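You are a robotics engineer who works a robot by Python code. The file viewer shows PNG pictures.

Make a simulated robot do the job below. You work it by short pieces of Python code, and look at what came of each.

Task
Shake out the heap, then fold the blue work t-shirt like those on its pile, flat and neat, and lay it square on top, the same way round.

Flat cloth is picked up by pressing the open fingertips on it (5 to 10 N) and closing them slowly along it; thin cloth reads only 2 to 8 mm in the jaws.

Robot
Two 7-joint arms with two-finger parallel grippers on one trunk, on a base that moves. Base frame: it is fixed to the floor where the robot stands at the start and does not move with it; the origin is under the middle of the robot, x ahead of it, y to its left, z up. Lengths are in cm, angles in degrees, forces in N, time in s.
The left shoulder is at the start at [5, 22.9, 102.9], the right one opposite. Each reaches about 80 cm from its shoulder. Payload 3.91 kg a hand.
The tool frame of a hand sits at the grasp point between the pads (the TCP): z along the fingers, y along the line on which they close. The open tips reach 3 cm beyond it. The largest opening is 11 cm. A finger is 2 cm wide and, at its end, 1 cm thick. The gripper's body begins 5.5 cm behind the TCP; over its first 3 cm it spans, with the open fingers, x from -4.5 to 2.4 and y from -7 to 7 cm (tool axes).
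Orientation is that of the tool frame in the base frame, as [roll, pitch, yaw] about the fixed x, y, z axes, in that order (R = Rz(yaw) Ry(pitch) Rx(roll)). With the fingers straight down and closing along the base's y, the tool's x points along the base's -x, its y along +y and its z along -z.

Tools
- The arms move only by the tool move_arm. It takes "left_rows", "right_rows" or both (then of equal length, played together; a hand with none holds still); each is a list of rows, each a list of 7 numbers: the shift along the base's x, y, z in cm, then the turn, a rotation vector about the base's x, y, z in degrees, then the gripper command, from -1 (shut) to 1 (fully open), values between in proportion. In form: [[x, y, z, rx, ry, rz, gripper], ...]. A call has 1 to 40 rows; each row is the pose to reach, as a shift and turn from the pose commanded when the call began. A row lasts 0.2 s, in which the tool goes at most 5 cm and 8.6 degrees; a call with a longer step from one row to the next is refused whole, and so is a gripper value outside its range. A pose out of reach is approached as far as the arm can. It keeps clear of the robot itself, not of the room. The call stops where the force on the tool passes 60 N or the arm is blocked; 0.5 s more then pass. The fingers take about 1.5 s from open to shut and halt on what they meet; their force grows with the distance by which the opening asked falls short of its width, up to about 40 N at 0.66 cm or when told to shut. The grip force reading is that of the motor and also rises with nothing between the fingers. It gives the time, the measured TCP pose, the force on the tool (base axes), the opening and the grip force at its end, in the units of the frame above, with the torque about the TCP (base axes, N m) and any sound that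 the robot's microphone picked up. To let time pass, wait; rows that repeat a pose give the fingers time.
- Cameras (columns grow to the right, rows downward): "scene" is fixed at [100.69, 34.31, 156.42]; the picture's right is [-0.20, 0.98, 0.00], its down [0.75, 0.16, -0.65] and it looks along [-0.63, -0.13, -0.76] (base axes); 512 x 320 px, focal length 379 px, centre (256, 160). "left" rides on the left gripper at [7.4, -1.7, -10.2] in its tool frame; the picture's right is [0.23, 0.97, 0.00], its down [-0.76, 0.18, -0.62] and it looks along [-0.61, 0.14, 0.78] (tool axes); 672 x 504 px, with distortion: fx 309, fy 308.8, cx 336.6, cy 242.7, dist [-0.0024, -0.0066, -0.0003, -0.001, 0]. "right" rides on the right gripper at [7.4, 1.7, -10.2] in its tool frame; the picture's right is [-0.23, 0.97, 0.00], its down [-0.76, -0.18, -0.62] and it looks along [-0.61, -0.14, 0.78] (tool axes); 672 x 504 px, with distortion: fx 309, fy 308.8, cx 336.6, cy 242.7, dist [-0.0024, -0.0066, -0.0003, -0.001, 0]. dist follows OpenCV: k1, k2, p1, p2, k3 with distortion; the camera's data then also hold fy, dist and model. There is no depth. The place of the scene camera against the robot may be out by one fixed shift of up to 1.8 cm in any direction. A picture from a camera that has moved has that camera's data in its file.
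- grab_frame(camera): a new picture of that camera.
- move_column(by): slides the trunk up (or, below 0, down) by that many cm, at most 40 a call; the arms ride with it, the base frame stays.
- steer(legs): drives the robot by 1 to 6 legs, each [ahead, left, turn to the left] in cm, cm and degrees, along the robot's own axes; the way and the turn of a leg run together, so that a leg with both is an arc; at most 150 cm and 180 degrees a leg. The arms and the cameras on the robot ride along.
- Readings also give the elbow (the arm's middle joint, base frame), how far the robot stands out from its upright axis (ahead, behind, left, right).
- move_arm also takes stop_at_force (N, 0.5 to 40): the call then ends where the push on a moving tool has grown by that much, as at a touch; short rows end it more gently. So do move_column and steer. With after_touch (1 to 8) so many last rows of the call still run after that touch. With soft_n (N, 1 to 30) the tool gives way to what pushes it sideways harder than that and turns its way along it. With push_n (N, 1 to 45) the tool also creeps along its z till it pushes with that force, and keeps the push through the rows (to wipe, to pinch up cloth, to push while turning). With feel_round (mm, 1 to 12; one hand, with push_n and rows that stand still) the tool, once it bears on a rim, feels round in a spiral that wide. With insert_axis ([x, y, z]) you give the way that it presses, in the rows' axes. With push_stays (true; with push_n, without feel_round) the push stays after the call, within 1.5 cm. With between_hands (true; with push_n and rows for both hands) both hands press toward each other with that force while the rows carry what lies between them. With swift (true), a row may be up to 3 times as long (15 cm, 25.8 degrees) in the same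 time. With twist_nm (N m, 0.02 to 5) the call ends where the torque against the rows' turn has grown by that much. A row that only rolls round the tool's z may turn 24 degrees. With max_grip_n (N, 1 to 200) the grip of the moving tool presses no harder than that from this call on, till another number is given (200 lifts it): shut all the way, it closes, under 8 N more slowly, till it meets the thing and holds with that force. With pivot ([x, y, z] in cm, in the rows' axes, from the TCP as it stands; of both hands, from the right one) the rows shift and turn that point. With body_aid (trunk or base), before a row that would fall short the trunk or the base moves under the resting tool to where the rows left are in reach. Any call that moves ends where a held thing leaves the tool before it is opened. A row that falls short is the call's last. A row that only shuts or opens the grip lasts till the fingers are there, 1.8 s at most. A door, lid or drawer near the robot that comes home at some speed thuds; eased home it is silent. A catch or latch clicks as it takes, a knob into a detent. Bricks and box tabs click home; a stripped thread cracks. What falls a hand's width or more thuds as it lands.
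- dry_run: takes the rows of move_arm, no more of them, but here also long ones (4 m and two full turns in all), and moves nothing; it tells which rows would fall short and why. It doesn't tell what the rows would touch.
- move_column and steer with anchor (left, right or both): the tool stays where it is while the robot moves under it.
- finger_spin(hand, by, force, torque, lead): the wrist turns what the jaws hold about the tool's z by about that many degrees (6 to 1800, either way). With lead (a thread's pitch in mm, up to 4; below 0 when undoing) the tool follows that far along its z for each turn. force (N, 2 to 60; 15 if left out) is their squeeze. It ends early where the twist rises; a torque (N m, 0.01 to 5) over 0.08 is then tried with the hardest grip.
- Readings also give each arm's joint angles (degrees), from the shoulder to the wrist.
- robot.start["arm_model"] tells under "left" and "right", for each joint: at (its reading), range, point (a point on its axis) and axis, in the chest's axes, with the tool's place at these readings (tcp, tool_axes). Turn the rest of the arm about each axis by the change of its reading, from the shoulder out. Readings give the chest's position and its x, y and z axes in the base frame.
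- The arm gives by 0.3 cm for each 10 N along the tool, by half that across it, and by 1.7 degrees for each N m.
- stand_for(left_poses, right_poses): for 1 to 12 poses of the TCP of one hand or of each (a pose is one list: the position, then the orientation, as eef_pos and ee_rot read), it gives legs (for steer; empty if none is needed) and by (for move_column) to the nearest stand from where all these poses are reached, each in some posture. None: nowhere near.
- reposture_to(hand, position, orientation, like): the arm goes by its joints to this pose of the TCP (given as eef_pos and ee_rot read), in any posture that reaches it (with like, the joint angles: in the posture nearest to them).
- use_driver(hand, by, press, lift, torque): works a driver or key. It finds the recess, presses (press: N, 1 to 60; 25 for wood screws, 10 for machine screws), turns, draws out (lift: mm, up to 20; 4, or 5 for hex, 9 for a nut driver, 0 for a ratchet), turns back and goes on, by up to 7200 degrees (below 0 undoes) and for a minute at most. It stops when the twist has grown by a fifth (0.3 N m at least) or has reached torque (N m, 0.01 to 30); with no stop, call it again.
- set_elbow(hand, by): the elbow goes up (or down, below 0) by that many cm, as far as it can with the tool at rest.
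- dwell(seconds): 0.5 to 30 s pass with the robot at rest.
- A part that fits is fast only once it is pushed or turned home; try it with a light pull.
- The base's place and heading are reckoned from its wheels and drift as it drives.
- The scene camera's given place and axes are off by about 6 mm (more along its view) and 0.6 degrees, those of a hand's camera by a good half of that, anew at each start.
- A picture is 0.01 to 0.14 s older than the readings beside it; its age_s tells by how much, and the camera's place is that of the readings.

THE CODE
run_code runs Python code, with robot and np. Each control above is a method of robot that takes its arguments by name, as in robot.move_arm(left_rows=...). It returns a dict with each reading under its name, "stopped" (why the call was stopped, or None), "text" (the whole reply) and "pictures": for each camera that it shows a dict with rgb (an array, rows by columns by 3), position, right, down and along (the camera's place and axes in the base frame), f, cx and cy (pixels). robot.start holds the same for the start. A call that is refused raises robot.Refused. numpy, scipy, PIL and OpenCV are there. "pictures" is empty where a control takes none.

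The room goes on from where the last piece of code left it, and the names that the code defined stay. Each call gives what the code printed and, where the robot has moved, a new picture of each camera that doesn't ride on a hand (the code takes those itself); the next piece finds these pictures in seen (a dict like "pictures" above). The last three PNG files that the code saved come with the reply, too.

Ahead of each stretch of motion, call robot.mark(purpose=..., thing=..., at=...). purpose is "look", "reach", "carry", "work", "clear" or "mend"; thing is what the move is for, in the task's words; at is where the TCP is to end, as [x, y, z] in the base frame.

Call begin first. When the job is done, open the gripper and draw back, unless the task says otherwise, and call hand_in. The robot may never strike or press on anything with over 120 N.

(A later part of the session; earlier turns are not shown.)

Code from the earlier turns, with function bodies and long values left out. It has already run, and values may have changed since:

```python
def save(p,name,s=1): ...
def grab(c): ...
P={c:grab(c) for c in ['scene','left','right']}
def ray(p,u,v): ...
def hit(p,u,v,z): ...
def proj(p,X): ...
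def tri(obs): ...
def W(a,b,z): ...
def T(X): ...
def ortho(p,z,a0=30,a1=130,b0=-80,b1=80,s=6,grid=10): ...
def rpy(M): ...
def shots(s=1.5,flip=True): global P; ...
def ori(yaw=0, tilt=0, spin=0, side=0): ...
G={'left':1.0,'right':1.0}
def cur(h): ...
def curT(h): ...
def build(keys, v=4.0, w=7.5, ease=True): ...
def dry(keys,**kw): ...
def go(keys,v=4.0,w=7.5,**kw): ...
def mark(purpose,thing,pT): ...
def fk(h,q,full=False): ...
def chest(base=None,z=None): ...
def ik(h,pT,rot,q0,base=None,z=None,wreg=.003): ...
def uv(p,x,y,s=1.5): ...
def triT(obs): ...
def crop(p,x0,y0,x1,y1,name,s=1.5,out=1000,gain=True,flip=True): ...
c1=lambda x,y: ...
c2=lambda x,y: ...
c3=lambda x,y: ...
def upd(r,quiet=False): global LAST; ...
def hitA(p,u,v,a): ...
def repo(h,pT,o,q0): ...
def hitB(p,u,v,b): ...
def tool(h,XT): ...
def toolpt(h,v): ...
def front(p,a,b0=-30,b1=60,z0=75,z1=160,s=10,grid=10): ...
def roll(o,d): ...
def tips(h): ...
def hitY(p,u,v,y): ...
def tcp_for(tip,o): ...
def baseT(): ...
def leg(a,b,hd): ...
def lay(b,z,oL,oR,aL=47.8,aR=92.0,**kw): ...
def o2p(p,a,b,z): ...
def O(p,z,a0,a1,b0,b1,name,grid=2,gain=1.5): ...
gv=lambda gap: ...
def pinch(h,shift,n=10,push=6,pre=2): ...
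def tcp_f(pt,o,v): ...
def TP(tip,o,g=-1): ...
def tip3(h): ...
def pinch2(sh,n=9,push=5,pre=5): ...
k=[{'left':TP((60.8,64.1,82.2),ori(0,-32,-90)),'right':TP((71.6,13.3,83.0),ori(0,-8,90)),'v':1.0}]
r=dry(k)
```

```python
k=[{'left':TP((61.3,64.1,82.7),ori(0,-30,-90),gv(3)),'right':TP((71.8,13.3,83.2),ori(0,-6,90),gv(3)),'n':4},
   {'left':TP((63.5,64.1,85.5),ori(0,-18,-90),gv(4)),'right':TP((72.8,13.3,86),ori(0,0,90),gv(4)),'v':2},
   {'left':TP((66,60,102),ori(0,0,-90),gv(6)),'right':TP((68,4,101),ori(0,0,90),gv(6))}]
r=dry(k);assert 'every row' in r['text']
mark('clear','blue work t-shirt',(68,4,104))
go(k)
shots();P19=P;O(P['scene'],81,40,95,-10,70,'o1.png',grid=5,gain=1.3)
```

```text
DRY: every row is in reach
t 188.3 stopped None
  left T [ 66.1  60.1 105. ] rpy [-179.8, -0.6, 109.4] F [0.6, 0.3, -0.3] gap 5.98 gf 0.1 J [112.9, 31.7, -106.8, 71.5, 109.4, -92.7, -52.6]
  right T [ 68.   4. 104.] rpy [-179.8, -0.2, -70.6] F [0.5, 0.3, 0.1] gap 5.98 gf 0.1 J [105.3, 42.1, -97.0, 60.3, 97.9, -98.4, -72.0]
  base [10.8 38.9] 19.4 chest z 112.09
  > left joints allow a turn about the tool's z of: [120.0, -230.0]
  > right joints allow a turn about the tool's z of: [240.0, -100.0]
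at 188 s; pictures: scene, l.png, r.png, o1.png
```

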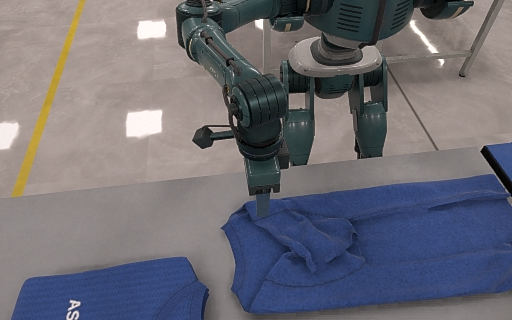

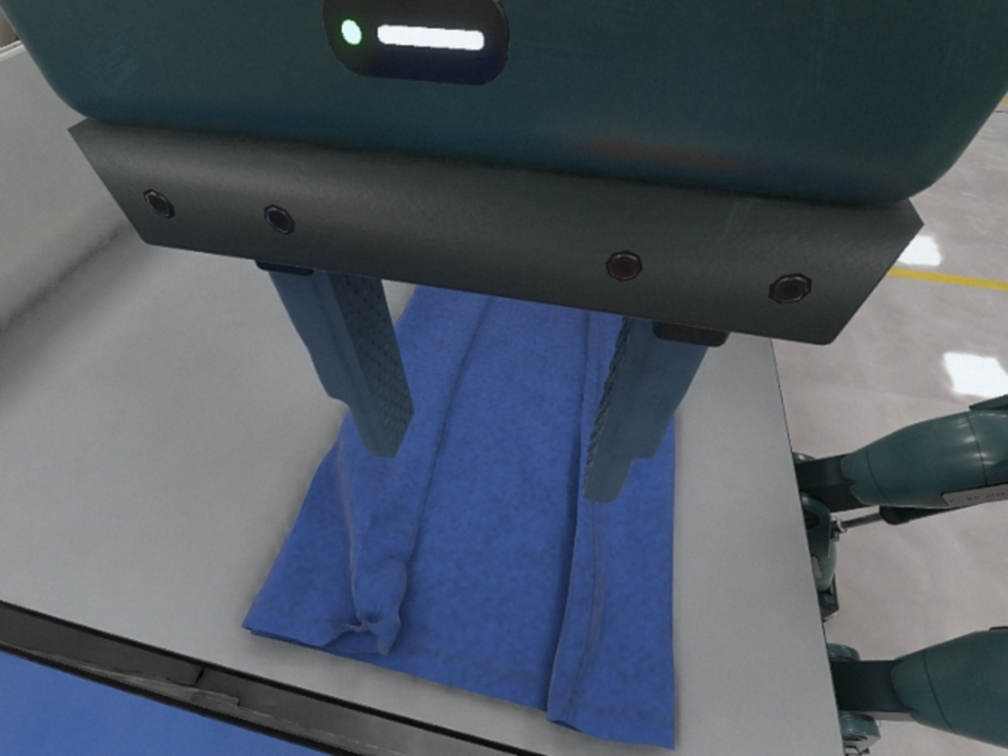

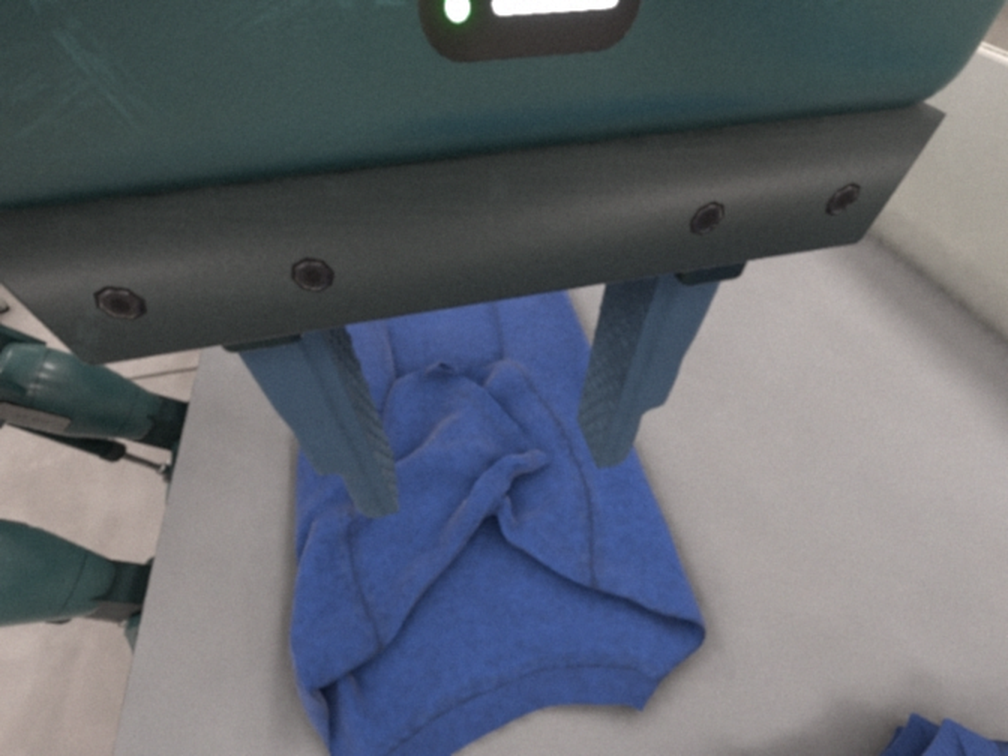

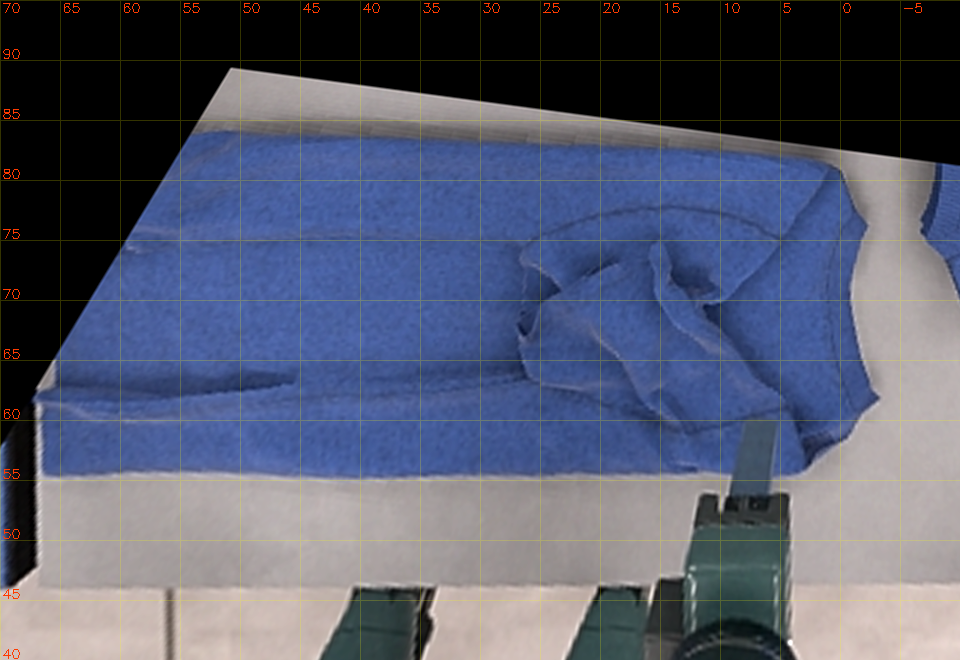

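```python
mark('reach','blue work t-shirt: hem of the folded strip',(80,64,91))
upd(robot.steer(legs=[leg(21,44,35)]))
k=[{'left':TP((58.5,64,89),ori(0,0,0,0),gv(4.2)),'right':TP((80,63.5,89),ori(0,0,0,0),gv(4.2)),'w':8.5}]
r=dry(k)
if 'every row' in r['text']:
    go(k);shots();P20=P;O(P['left'],80.5,44,90,44,74,'o1.png');O(P['right'],80.5,66,90,52,74,'o2.png',grid=1)
```

```text
t 190.7 stopped None
  left T [ 53.1  94.  105. ] rpy [-179.8, -0.5, 145.6] F [0.1, 0.2, 0.1] gap 5.98 gf 0.1 J [112.9, 31.7, -106.8, 71.5, 109.4, -92.6, -52.7]
  right T [ 87.9  50.1 104. ] rpy [-179.9, -0.3, -34.4] F [0.2, -0.2, 0.2] gap 5.98 gf 0.0 J [105.3, 42.0, -97.1, 60.2, 97.9, -98.4, -72.0]
  base [20.4 44.5] 55.5 chest z 112.11
DRY: every row is in reach
t 194.8 stopped None
  left T [58.5 64.  92. ] rpy [179.9, 0.0, -160.9] F [0.0, 0.3, 0.0] gap 4.25 gf 0.1 J [106.4, 0.6, -111.2, 86.7, 108.6, -71.0, 43.3]
  right T [79.9 63.5 92. ] rpy [179.9, 0.1, -160.5] F [-0.1, -0.1, 0.1] gap 4.28 gf 0.0 J [94.8, 27.1, -101.6, 63.7, 98.0, -83.4, 71.8]
  base [20.4 44.5] 55.5 chest z 112.1
  > left joints allow a turn about the tool's z of: [210.0, -150.0]
  > right joints allow a turn about the tool's z of: [100.0, -240.0]
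at 195 s; pictures: scene, r.png, o1.png, o2.png
```

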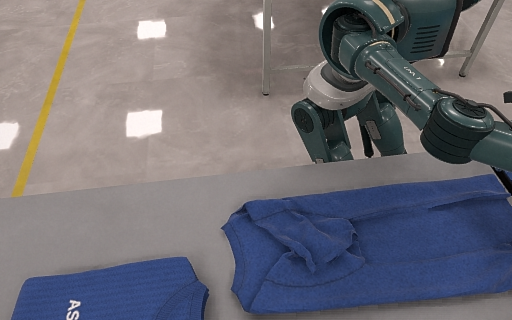

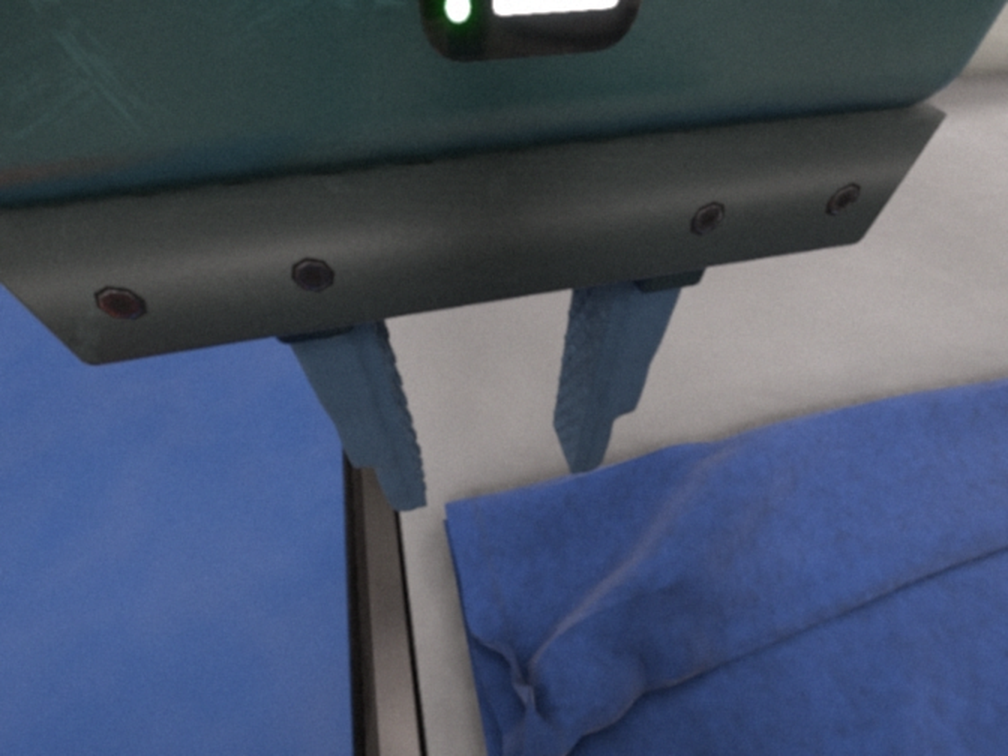

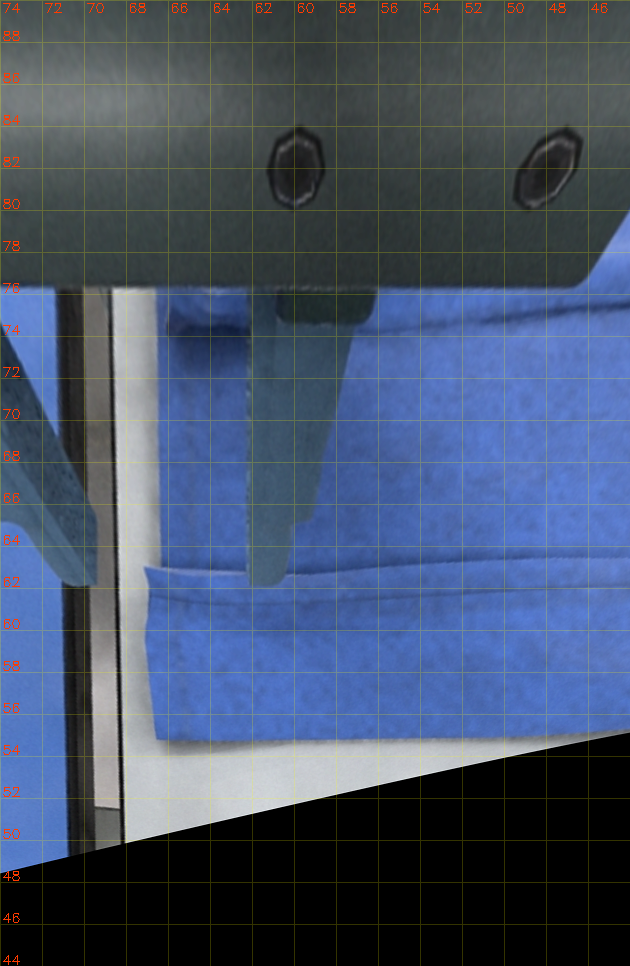

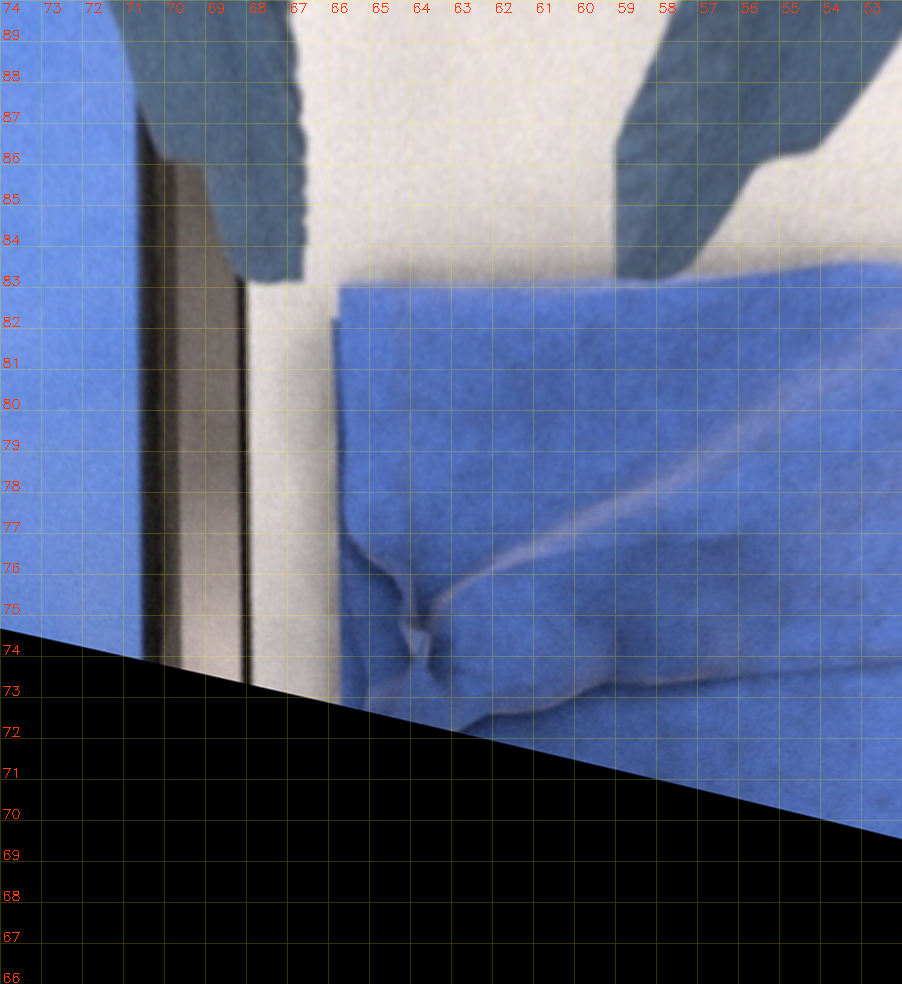

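```python
def pinch2(sh,n=8,push=5,pre=5,gend=1.1):
    kw={}
    for h,s in sh.items():
        d=W(*s);g0=G[h];g1=gv(gend);f=(g0-g1)/(g0-gv(0.5))
        kw[h+'_rows']=[[0,0,0,0,0,0,g0]]*pre+[[*map(float,d*f*i/n),0,0,0,float(g0+(g1-g0)*i/n)] for i in range(1,n+1)]+[[*map(float,d),0,0,0,-1]]*3
        G[h]=-1
    return upd(robot.move_arm(**kw,push_n=push))
o=ori(0,0,0,-4)
k=[{'left':TP((57.8,65.6,81.1),o,gv(4.0)),'right':TP((80,64.8,80.9),o,gv(4.0)),'v':2.5}]
r=dry(k);assert 'every row' in r['text']
mark('reach','blue work t-shirt: hem of the folded strip',(80,64.8,83.3))
go(k)
pinch2({'left':(0,-1.7,0),'right':(0,-1.7,0)},pre=6)
shots();
```

```text
DRY: every row is in reach
t 196.3 stopped None
  left T [57.7 65.9 84.1] rpy [-175.7, -0.2, -160.4] F [0.1, 0.0, 0.4] gap 3.92 gf 0.1 J [97.7, 3.5, -116.5, 86.2, 104.1, -62.1, 40.9]
  right T [80.  65.  83.9] rpy [-175.8, 0.0, -160.5] F [0.3, 0.2, 0.4] gap 4.0 gf 0.1 J [86.3, 18.8, -103.7, 51.5, 95.1, -80.1, 68.7]
  base [20.4 44.5] 55.5 chest z 112.2
  > left joints allow a turn about the tool's z of: [210.0, -150.0]
  > right joints allow a turn about the tool's z of: [100.0, -240.0]
t 199.9 stopped None
  left T [57.8 64.2 83.7] rpy [-176.0, 0.2, -160.0] F [-0.4, 3.1, 5.0] gap 0.4 gf 11.8 J [97.2, 1.4, -116.3, 86.2, 102.8, -61.8, 43.9]
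  right T [80.  63.3 83.2] rpy [-176.1, 0.0, -160.6] F [-1.4, 1.7, 3.8] gap 0.4 gf 16.0 J [85.8, 22.5, -103.6, 56.2, 93.9, -78.9, 70.0]
  base [20.4 44.5] 55.5 chest z 112.2
  > left_mean force: [-0.41, 3.16, 5.4]
  > right_mean force: [-0.85, 1.74, 4.68]
  > left joints allow a turn about the tool's z of: [210.0, -150.0]
  > right joints allow a turn about the tool's z of: [100.0, -240.0]
at 200 s; pictures: scene, l.png, r.png
```

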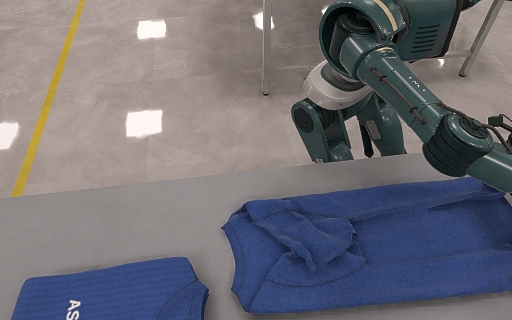

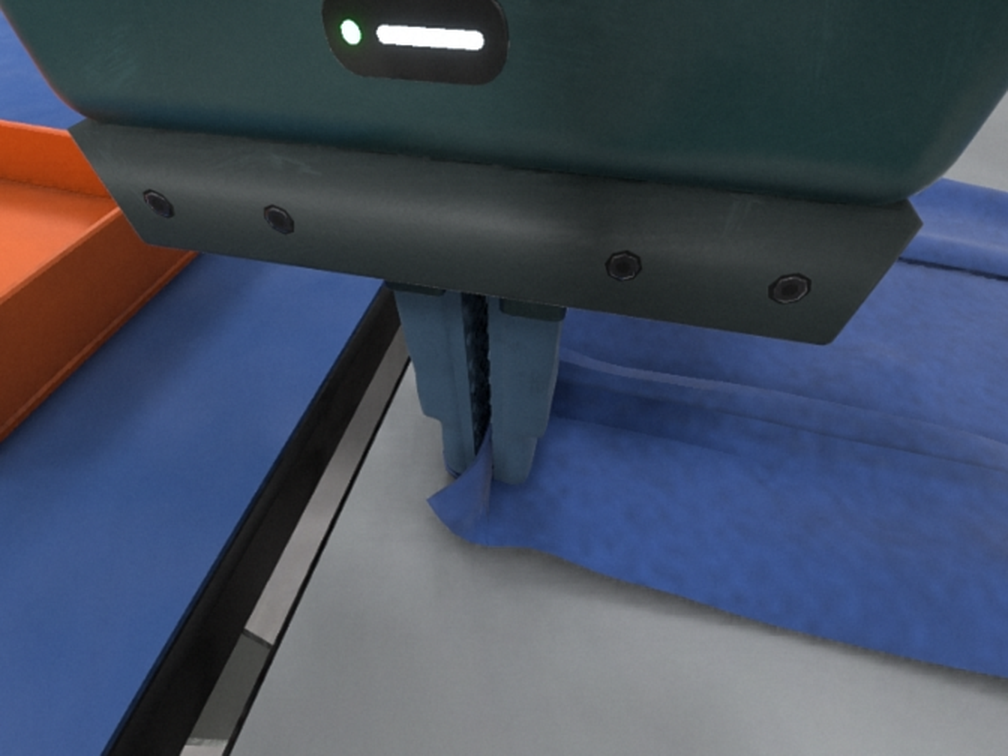

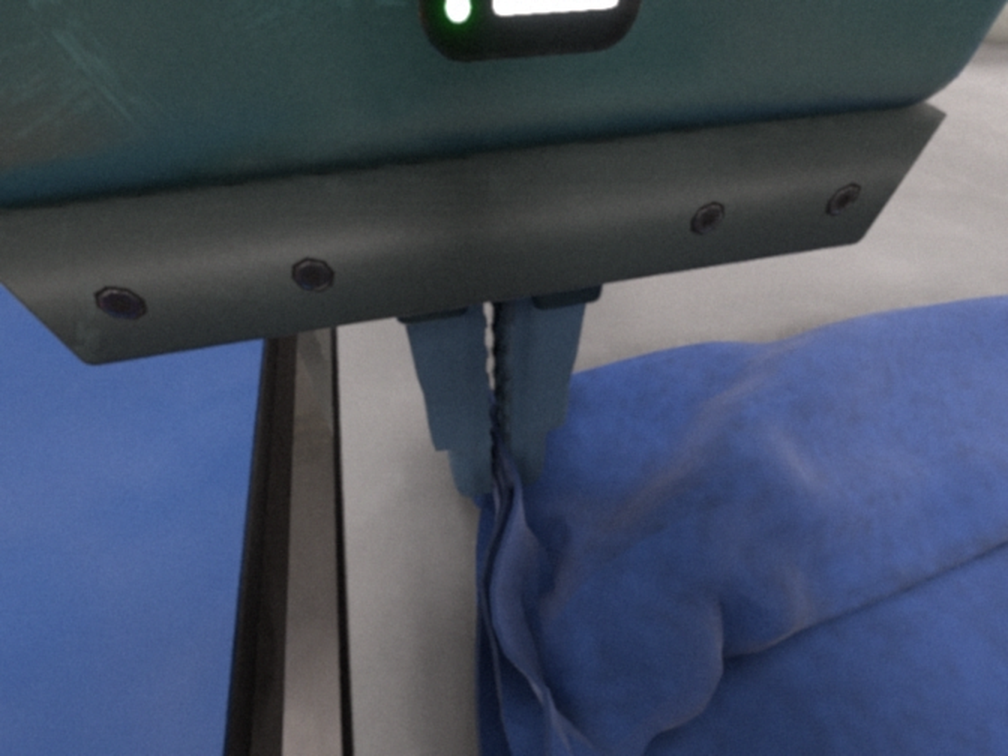

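```python
tl=tip3('left');tr=tip3('right');print(tl,tr)
k=[{'left':TP(tl+[0,-0.3,3],ori(0,0,0,-4)),'right':TP(tr+[0,-0.3,3],ori(0,0,0,-4)),'v':1.5},
   {'left':TP((57.6,61.5,90),ori(0,0,0,-4)),'right':TP((80,60.6,90),ori(0,0,0,-4)),'v':2.5},
   {'left':TP((57.6,56,97),ori(0,0,0,0)),'right':TP((80,55.3,97),ori(0,0,0,0)),'v':2.5}]
r=dry(k);assert 'every row' in r['text']
mark('work','blue work t-shirt: fold the hem up to the shoulders',(79,4,86))
go(k,max_grip_n=200)
shots();
```

```text
[57.8 64.  80.7] [80.  63.1 80.2]
DRY: every row is in reach
t 202.4 stopped None
  left T [57.6 55.8 99.8] rpy [180.0, -0.2, -160.8] F [0.1, 0.2, -0.2] gap 0.36 gf 11.4 J [114.2, -7.5, -102.2, 84.8, 116.0, -78.1, 50.5]
  right T [80.  55.2 99.8] rpy [-179.8, -0.4, -160.8] F [-0.1, -0.2, -0.3] gap 0.4 gf 16.0 J [102.4, 42.3, -97.5, 78.7, 99.1, -92.9, 72.5]
  base [20.4 44.5] 55.5 chest z 112.15
  > left joints allow a turn about the tool's z of: [220.0, -140.0]
  > right joints allow a turn about the tool's z of: [100.0, -240.0]
at 203 s; pictures: scene, l.png, r.png
```

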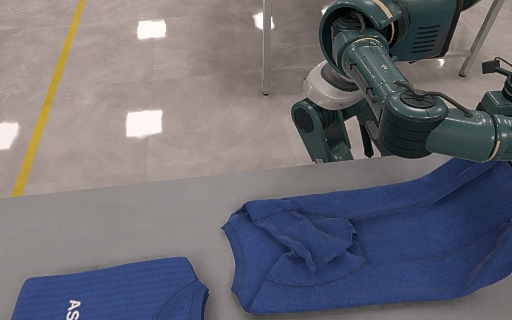

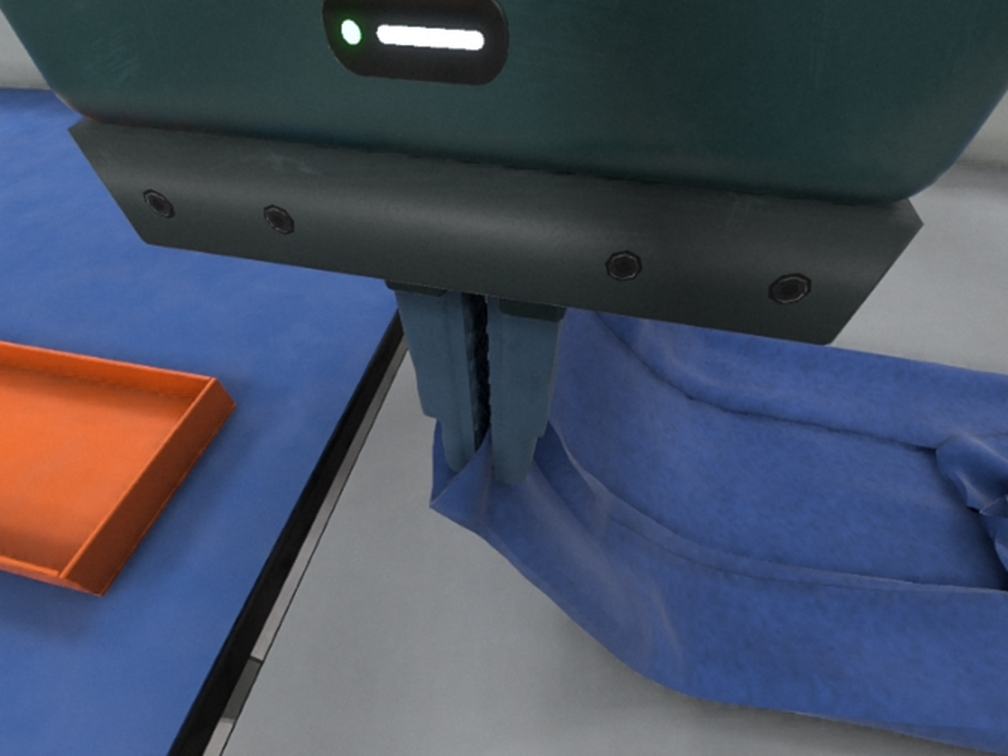

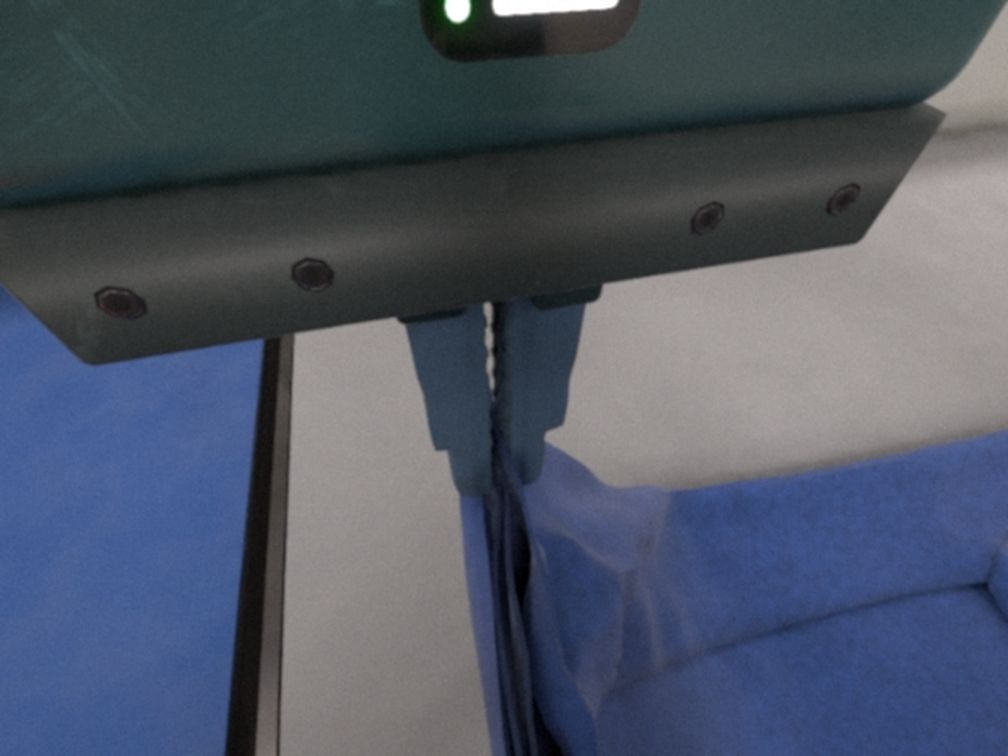

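```python
a0,b0,h0=baseT()
upd(robot.steer(legs=[leg(a0,b0-42,h0)]))
shots();P21=P
O(P['left'],80.7,46,90,-14,30,'o1.png');O(P['right'],80.7,60,100,-14,26,'o2.png')
```

```text
t 206.4 stopped None
  left T [57.1 13.3 99.8] rpy [-179.9, -0.2, -161.0] F [-0.1, 0.3, -0.1] gap 0.36 gf 11.4 J [114.1, -7.4, -102.3, 84.9, 116.0, -78.0, 50.5]
  right T [79.6 12.6 99.8] rpy [-179.7, -0.4, -160.9] F [-0.1, 0.0, 0.1] gap 0.4 gf 15.6 J [102.4, 42.2, -97.6, 78.5, 99.1, -93.0, 72.4]
  base [20.5  1.9] 55.4 chest z 112.15
at 207 s; pictures: scene, r.png, o1.png, o2.png
```

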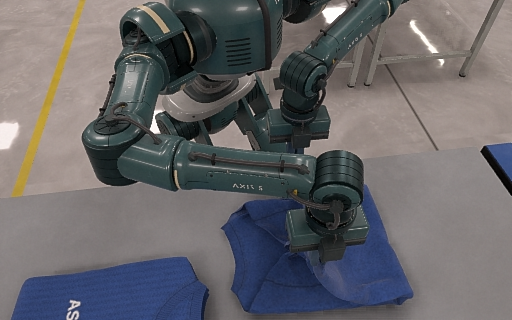

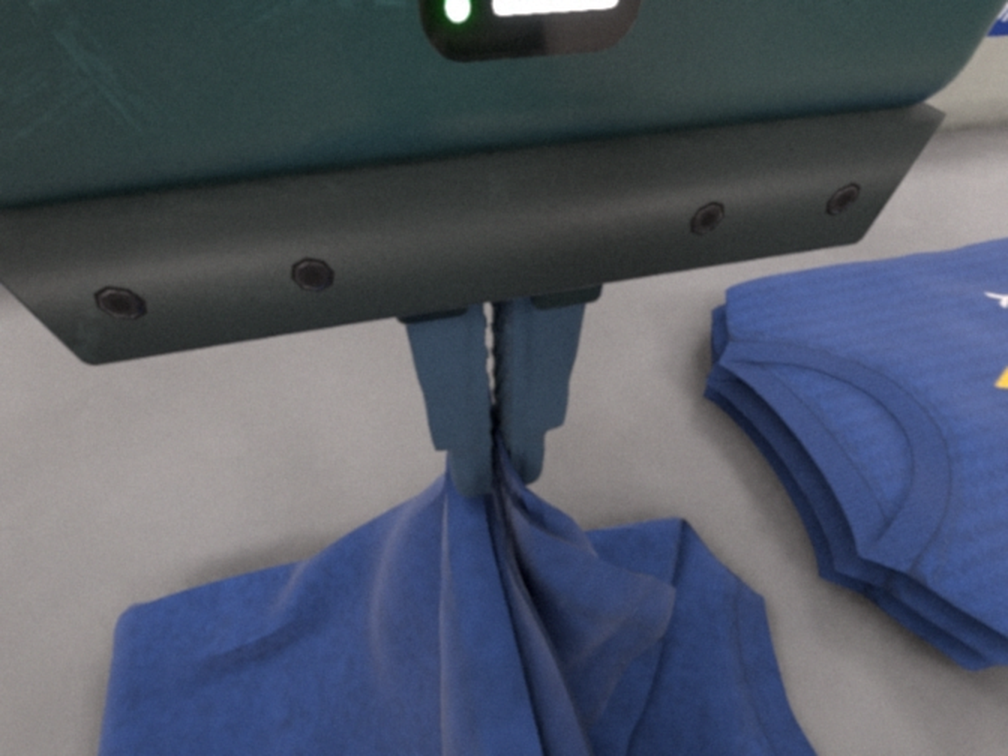

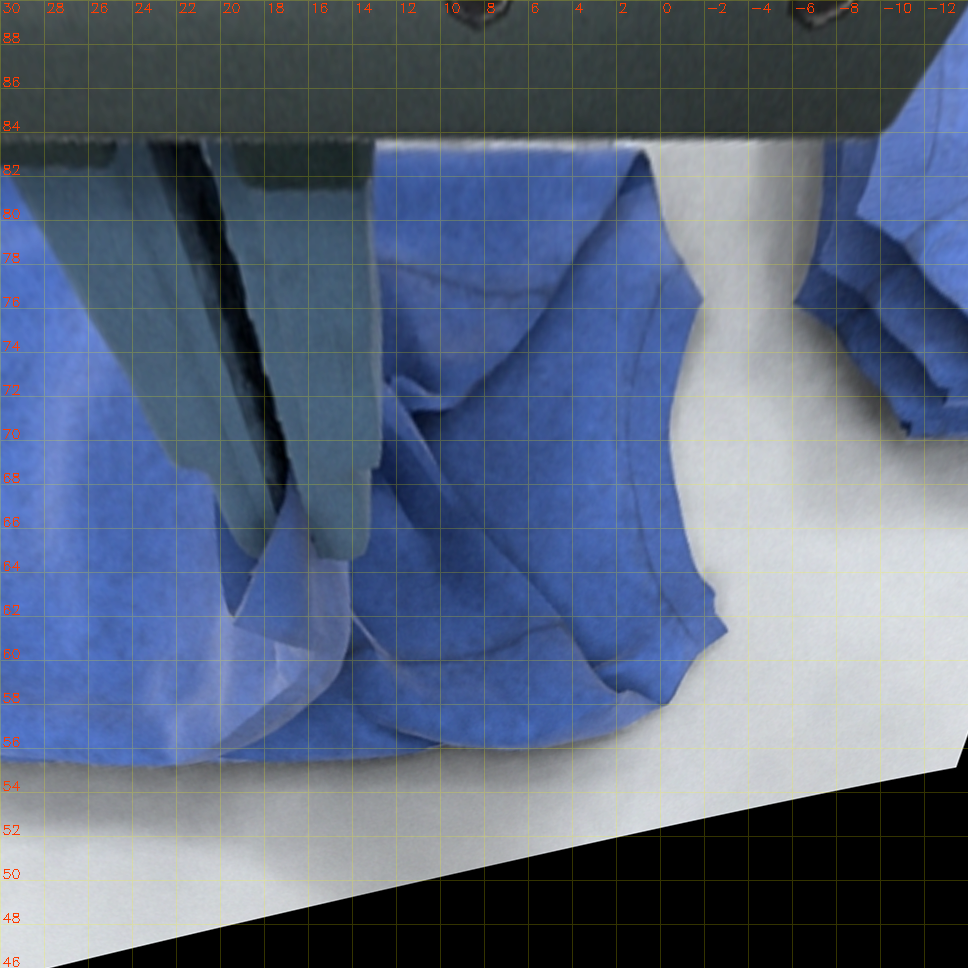

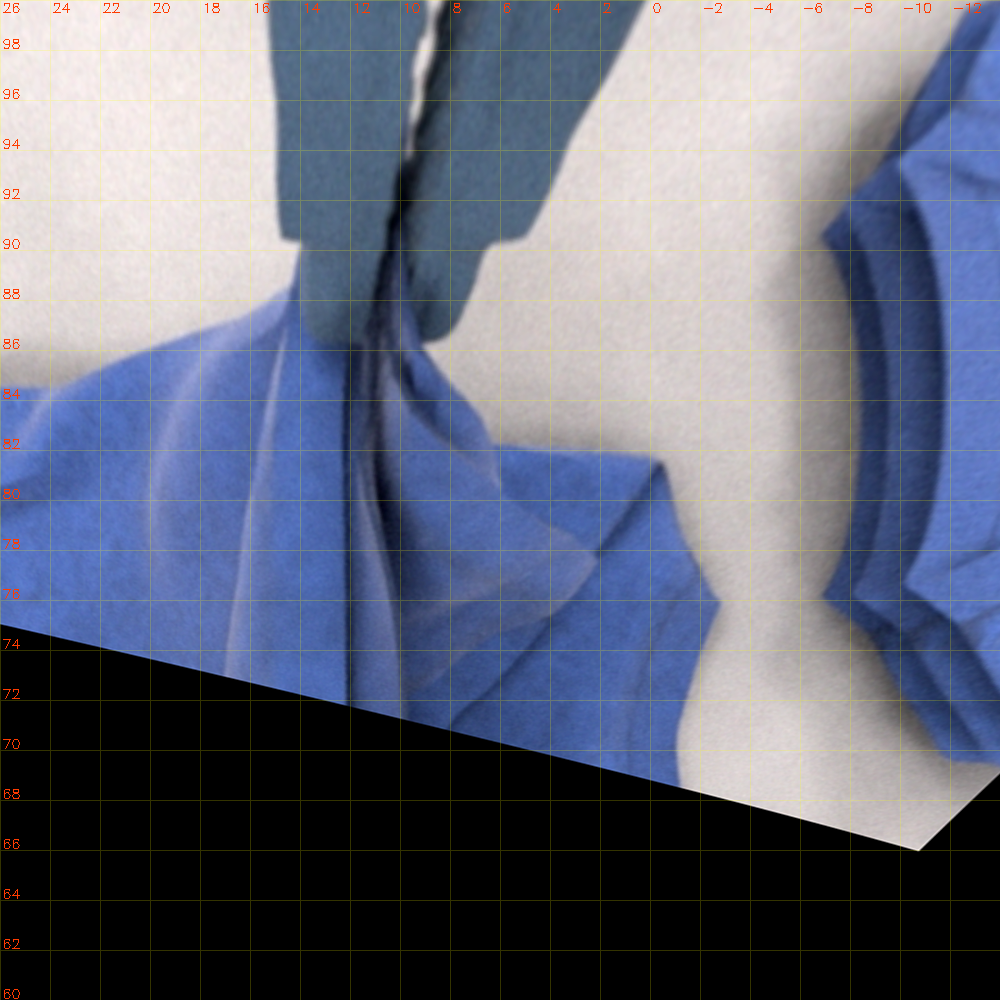

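```python
k=[{'left':TP((57.5,7.5,91),ori(0,0,0,12)),'right':TP((79.4,6.5,91),ori(0,0,0,12)),'v':2},
   {'left':TP((57.7,4.2,84),ori(0,0,0,28)),'right':TP((79.3,3.2,83.6),ori(0,0,0,28)),'v':2}]
r=dry(k);assert 'every row' in r['text']
go(k)
shots();O(P['scene'],81.5,45,90,-15,45,'o1.png',grid=5,gain=1.3)
```

```text
DRY: left hand would fall short: row 6, 7, 8, 9, 10 (row 6: joint 2 at its end (1 is at the shoulder); short by 1.4 cm and 3.0 degrees; no clear posture reaches the last pose from here; it does with the base -7.1 cm ahead and -7.1 to the left; it does with the tool turned by [-28.0, -10.0, 0.0] degrees about the base axes; with body_aid the robot looks for a place from which the rows are in reach)
Traceback (most recent call last):
  File "code76", line 4, in <module>
    r=dry(k);assert 'every row' in r['text']
                    ^^^^^^^^^^^^^^^^^^^^^^^^
AssertionError
at 207 s; pictures: scene
```

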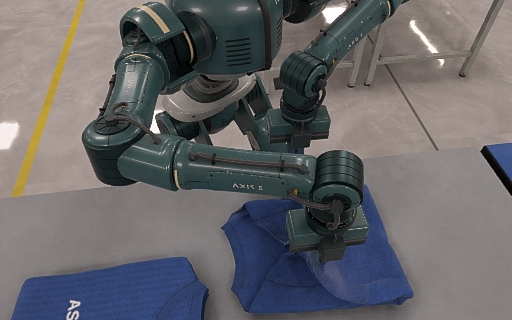

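```python
a0,b0,h0=baseT()
upd(robot.steer(legs=[leg(a0+1,b0-13,h0-2)],anchor='both'))
r=dry(k);assert 'every row' in r['text']
go(k)
shots();O(P['scene'],81.5,45,90,-15,45,'o1.png',grid=5,gain=1.3)
```

```text
t 210.0 stopped None
  left T [57.4 13.  99.8] rpy [179.8, -0.5, -161.4] F [0.3, 0.3, 0.0] gap 0.36 gf 10.8 J [112.8, 13.0, -105.9, 92.6, 112.2, -79.8, 39.7]
  right T [79.8 12.3 99.7] rpy [-179.8, -0.3, -161.2] F [-0.2, -0.1, -0.5] gap 0.4 gf 15.1 J [98.3, 12.7, -94.5, 46.0, 97.8, -94.0, 67.7]
  base [ 21.7 -11.1] 53.4 chest z 112.23
DRY: every row is in reach
t 212.6 stopped None
  left T [57.7  2.8 86.7] rpy [152.2, 0.3, -160.4] F [0.7, 0.7, 0.2] gap 0.36 gf 11.5 J [101.4, -19.3, -116.4, 82.5, 93.2, -87.1, 65.2]
  right T [79.3  1.8 86.3] rpy [151.9, 0.1, -160.5] F [0.0, 0.6, 0.2] gap 0.4 gf 15.3 J [79.0, 50.8, -90.7, 88.8, 93.3, -54.2, 68.2]
  base [ 21.7 -11.1] 53.4 chest z 112.2
  > left joints allow a turn about the tool's z of: [230.0, -100.0]
  > right joints allow a turn about the tool's z of: [100.0, -240.0]
at 213 s; pictures: scene, l.png, r.png, o1.png
```

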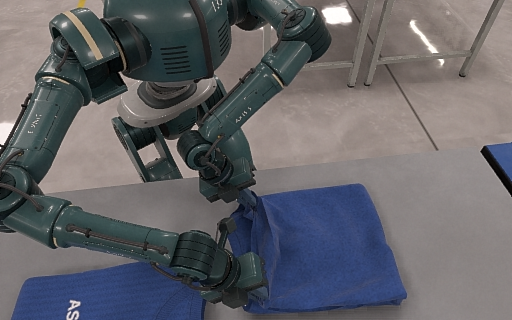

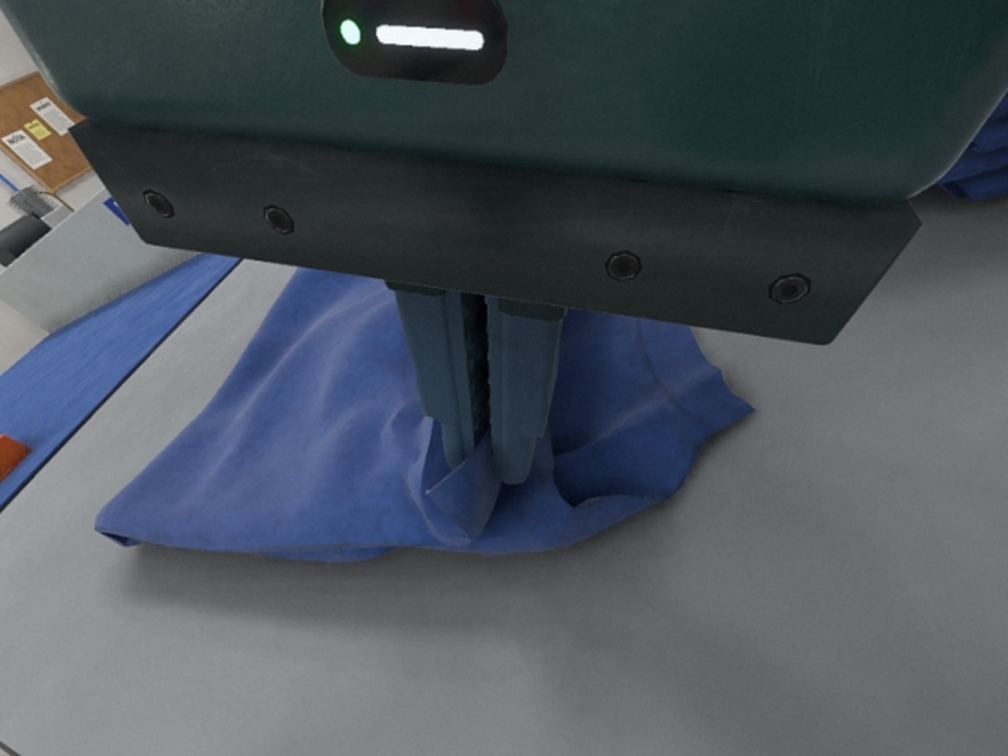

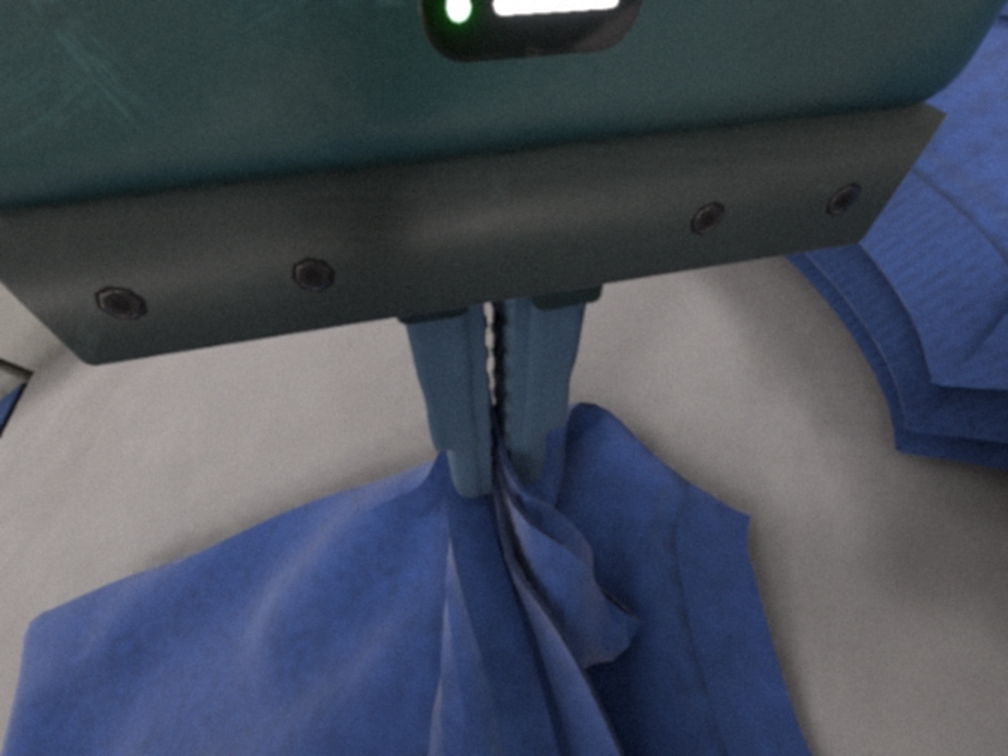

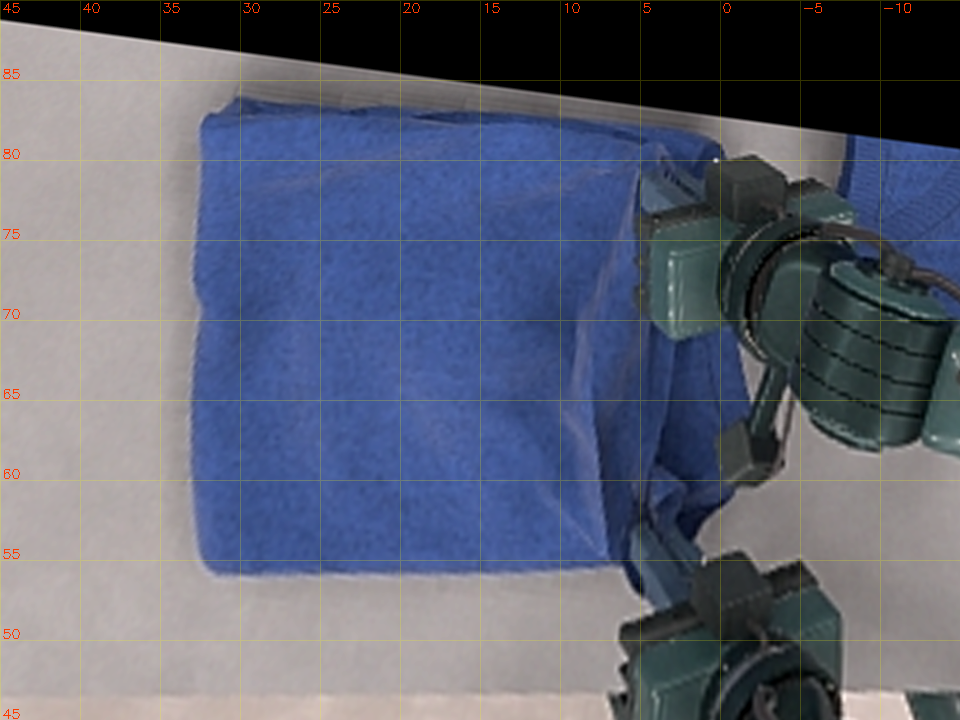

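```python
k=[{'left':TP((57.8,3.9,83.2),ori(0,0,0,28)),'right':TP((79.3,3.0,82.8),ori(0,0,0,28)),'n':1},
   {'left':TP((57.8,3.6,83.5),ori(0,0,0,26),gv(3)),'right':TP((79.3,2.6,83.2),ori(0,0,0,26),gv(3)),'n':4},
   {'left':TP((57.8,1.0,86),ori(0,0,0,15),gv(4.5)),'right':TP((79.3,0,86),ori(0,0,0,15),gv(4.5)),'v':1.5},
   {'left':TP((58.5,1,93),ori(0,0,0,-8),gv(5.5)),'right':TP((78.5,0.5,93),ori(0,0,0,-8),gv(5.5)),'v':2.5}]
r=dry(k);assert 'every row' in r['text']
mark('clear','blue work t-shirt',(78.5,0.5,96))
go(k)
shots();P22=P;O(P['scene'],81.5,45,90,-15,45,'o1.png',grid=5,gain=1.3)
```

```text
DRY: every row is in reach
t 216.5 stopped None
  left T [58.4  1.4 96. ] rpy [-172.3, 0.0, -161.1] F [-0.2, 0.3, -0.2] gap 5.54 gf 0.2 J [96.6, 1.9, -92.3, 89.9, 101.2, -81.7, 53.0]
  right T [78.5  1.  95.9] rpy [-171.8, -0.1, -160.7] F [0.0, -0.3, -0.2] gap 5.58 gf 0.0 J [97.3, 32.7, -97.5, 75.3, 94.9, -96.1, 75.9]
  base [ 21.7 -11.1] 53.4 chest z 112.19
  > left joints allow a turn about the tool's z of: [220.0, -120.0]
  > right joints allow a turn about the tool's z of: [90.0, -240.0]
at 217 s; pictures: scene, l.png, r.png, o1.png
```

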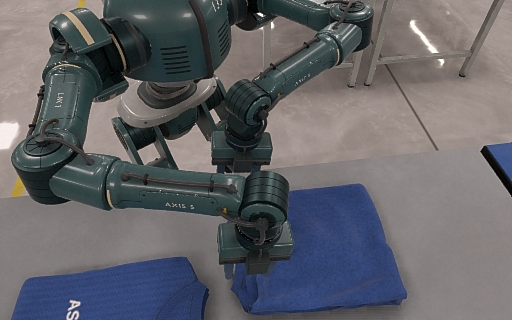

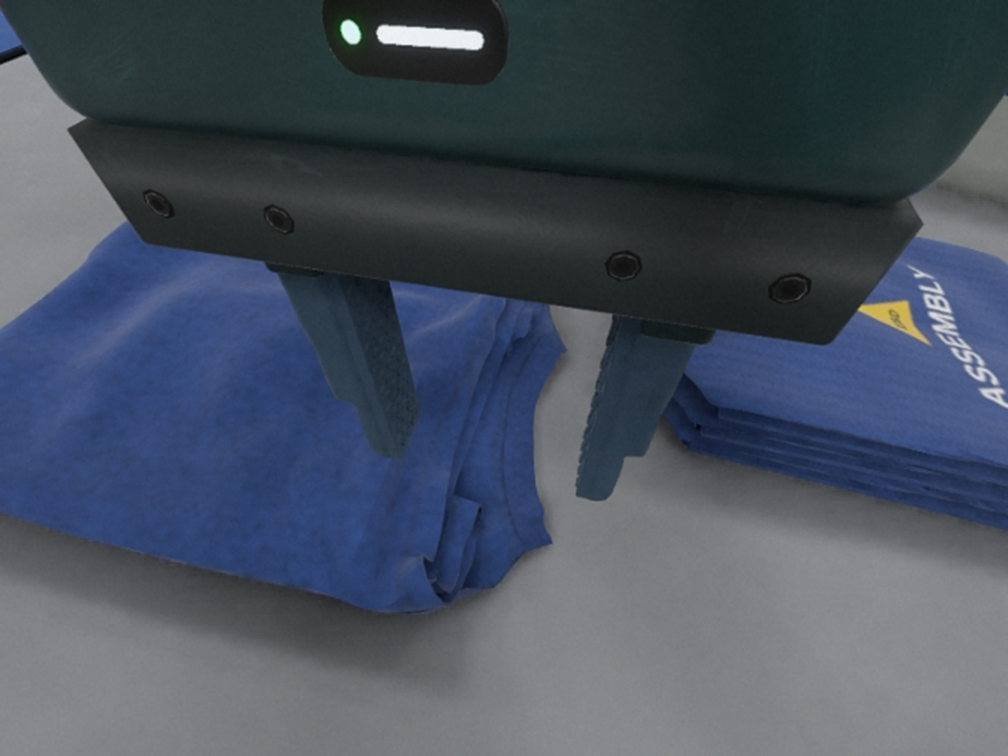

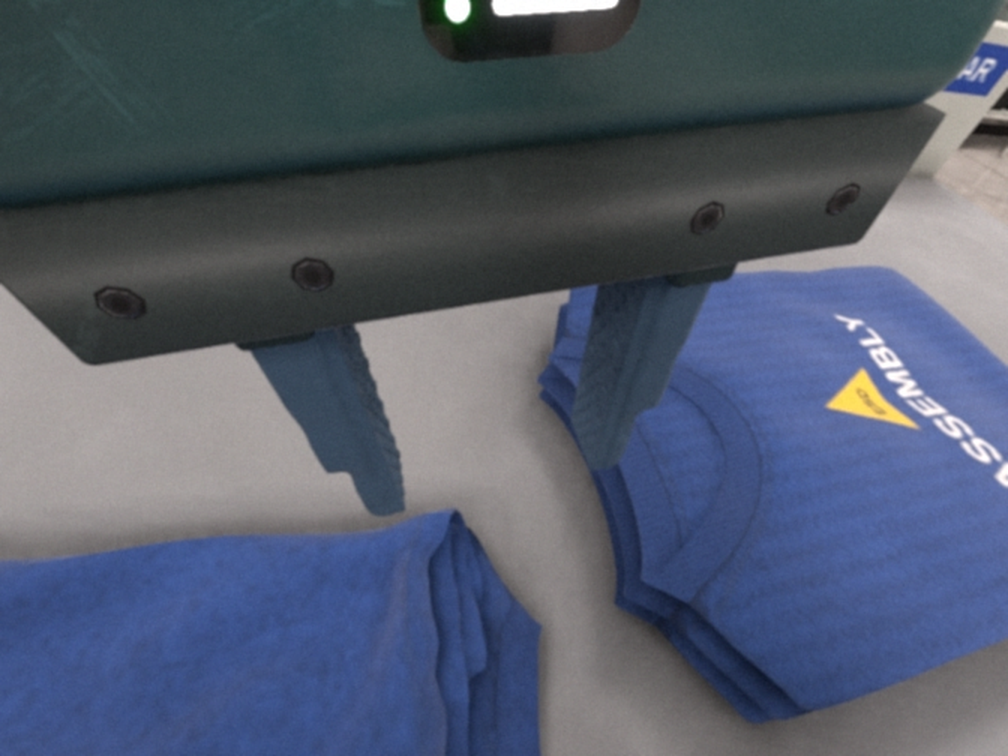

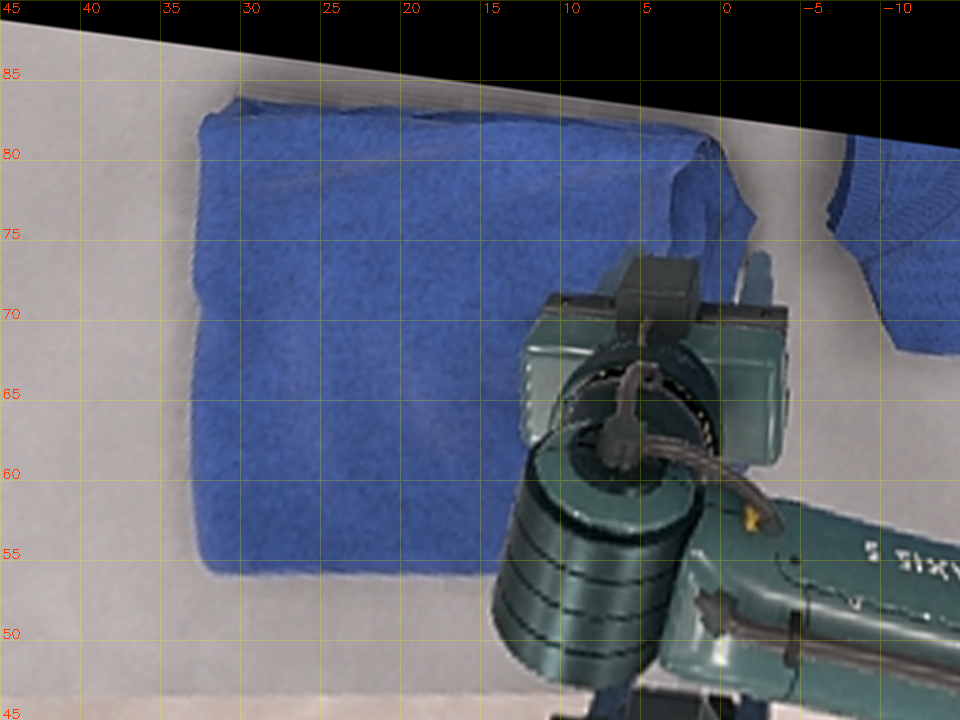

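```python
O(P['left'],81.5,50,76,-10,16,'o1.png',grid=1,gain=1.7);O(P['right'],81.5,68,90,-10,12,'o2.png',grid=1,gain=1.7)
crop(P['left'],340,420,580,640,'c1.png')
```

```text
at 217 s; pictures: o1.png, o2.png, c1.png
```

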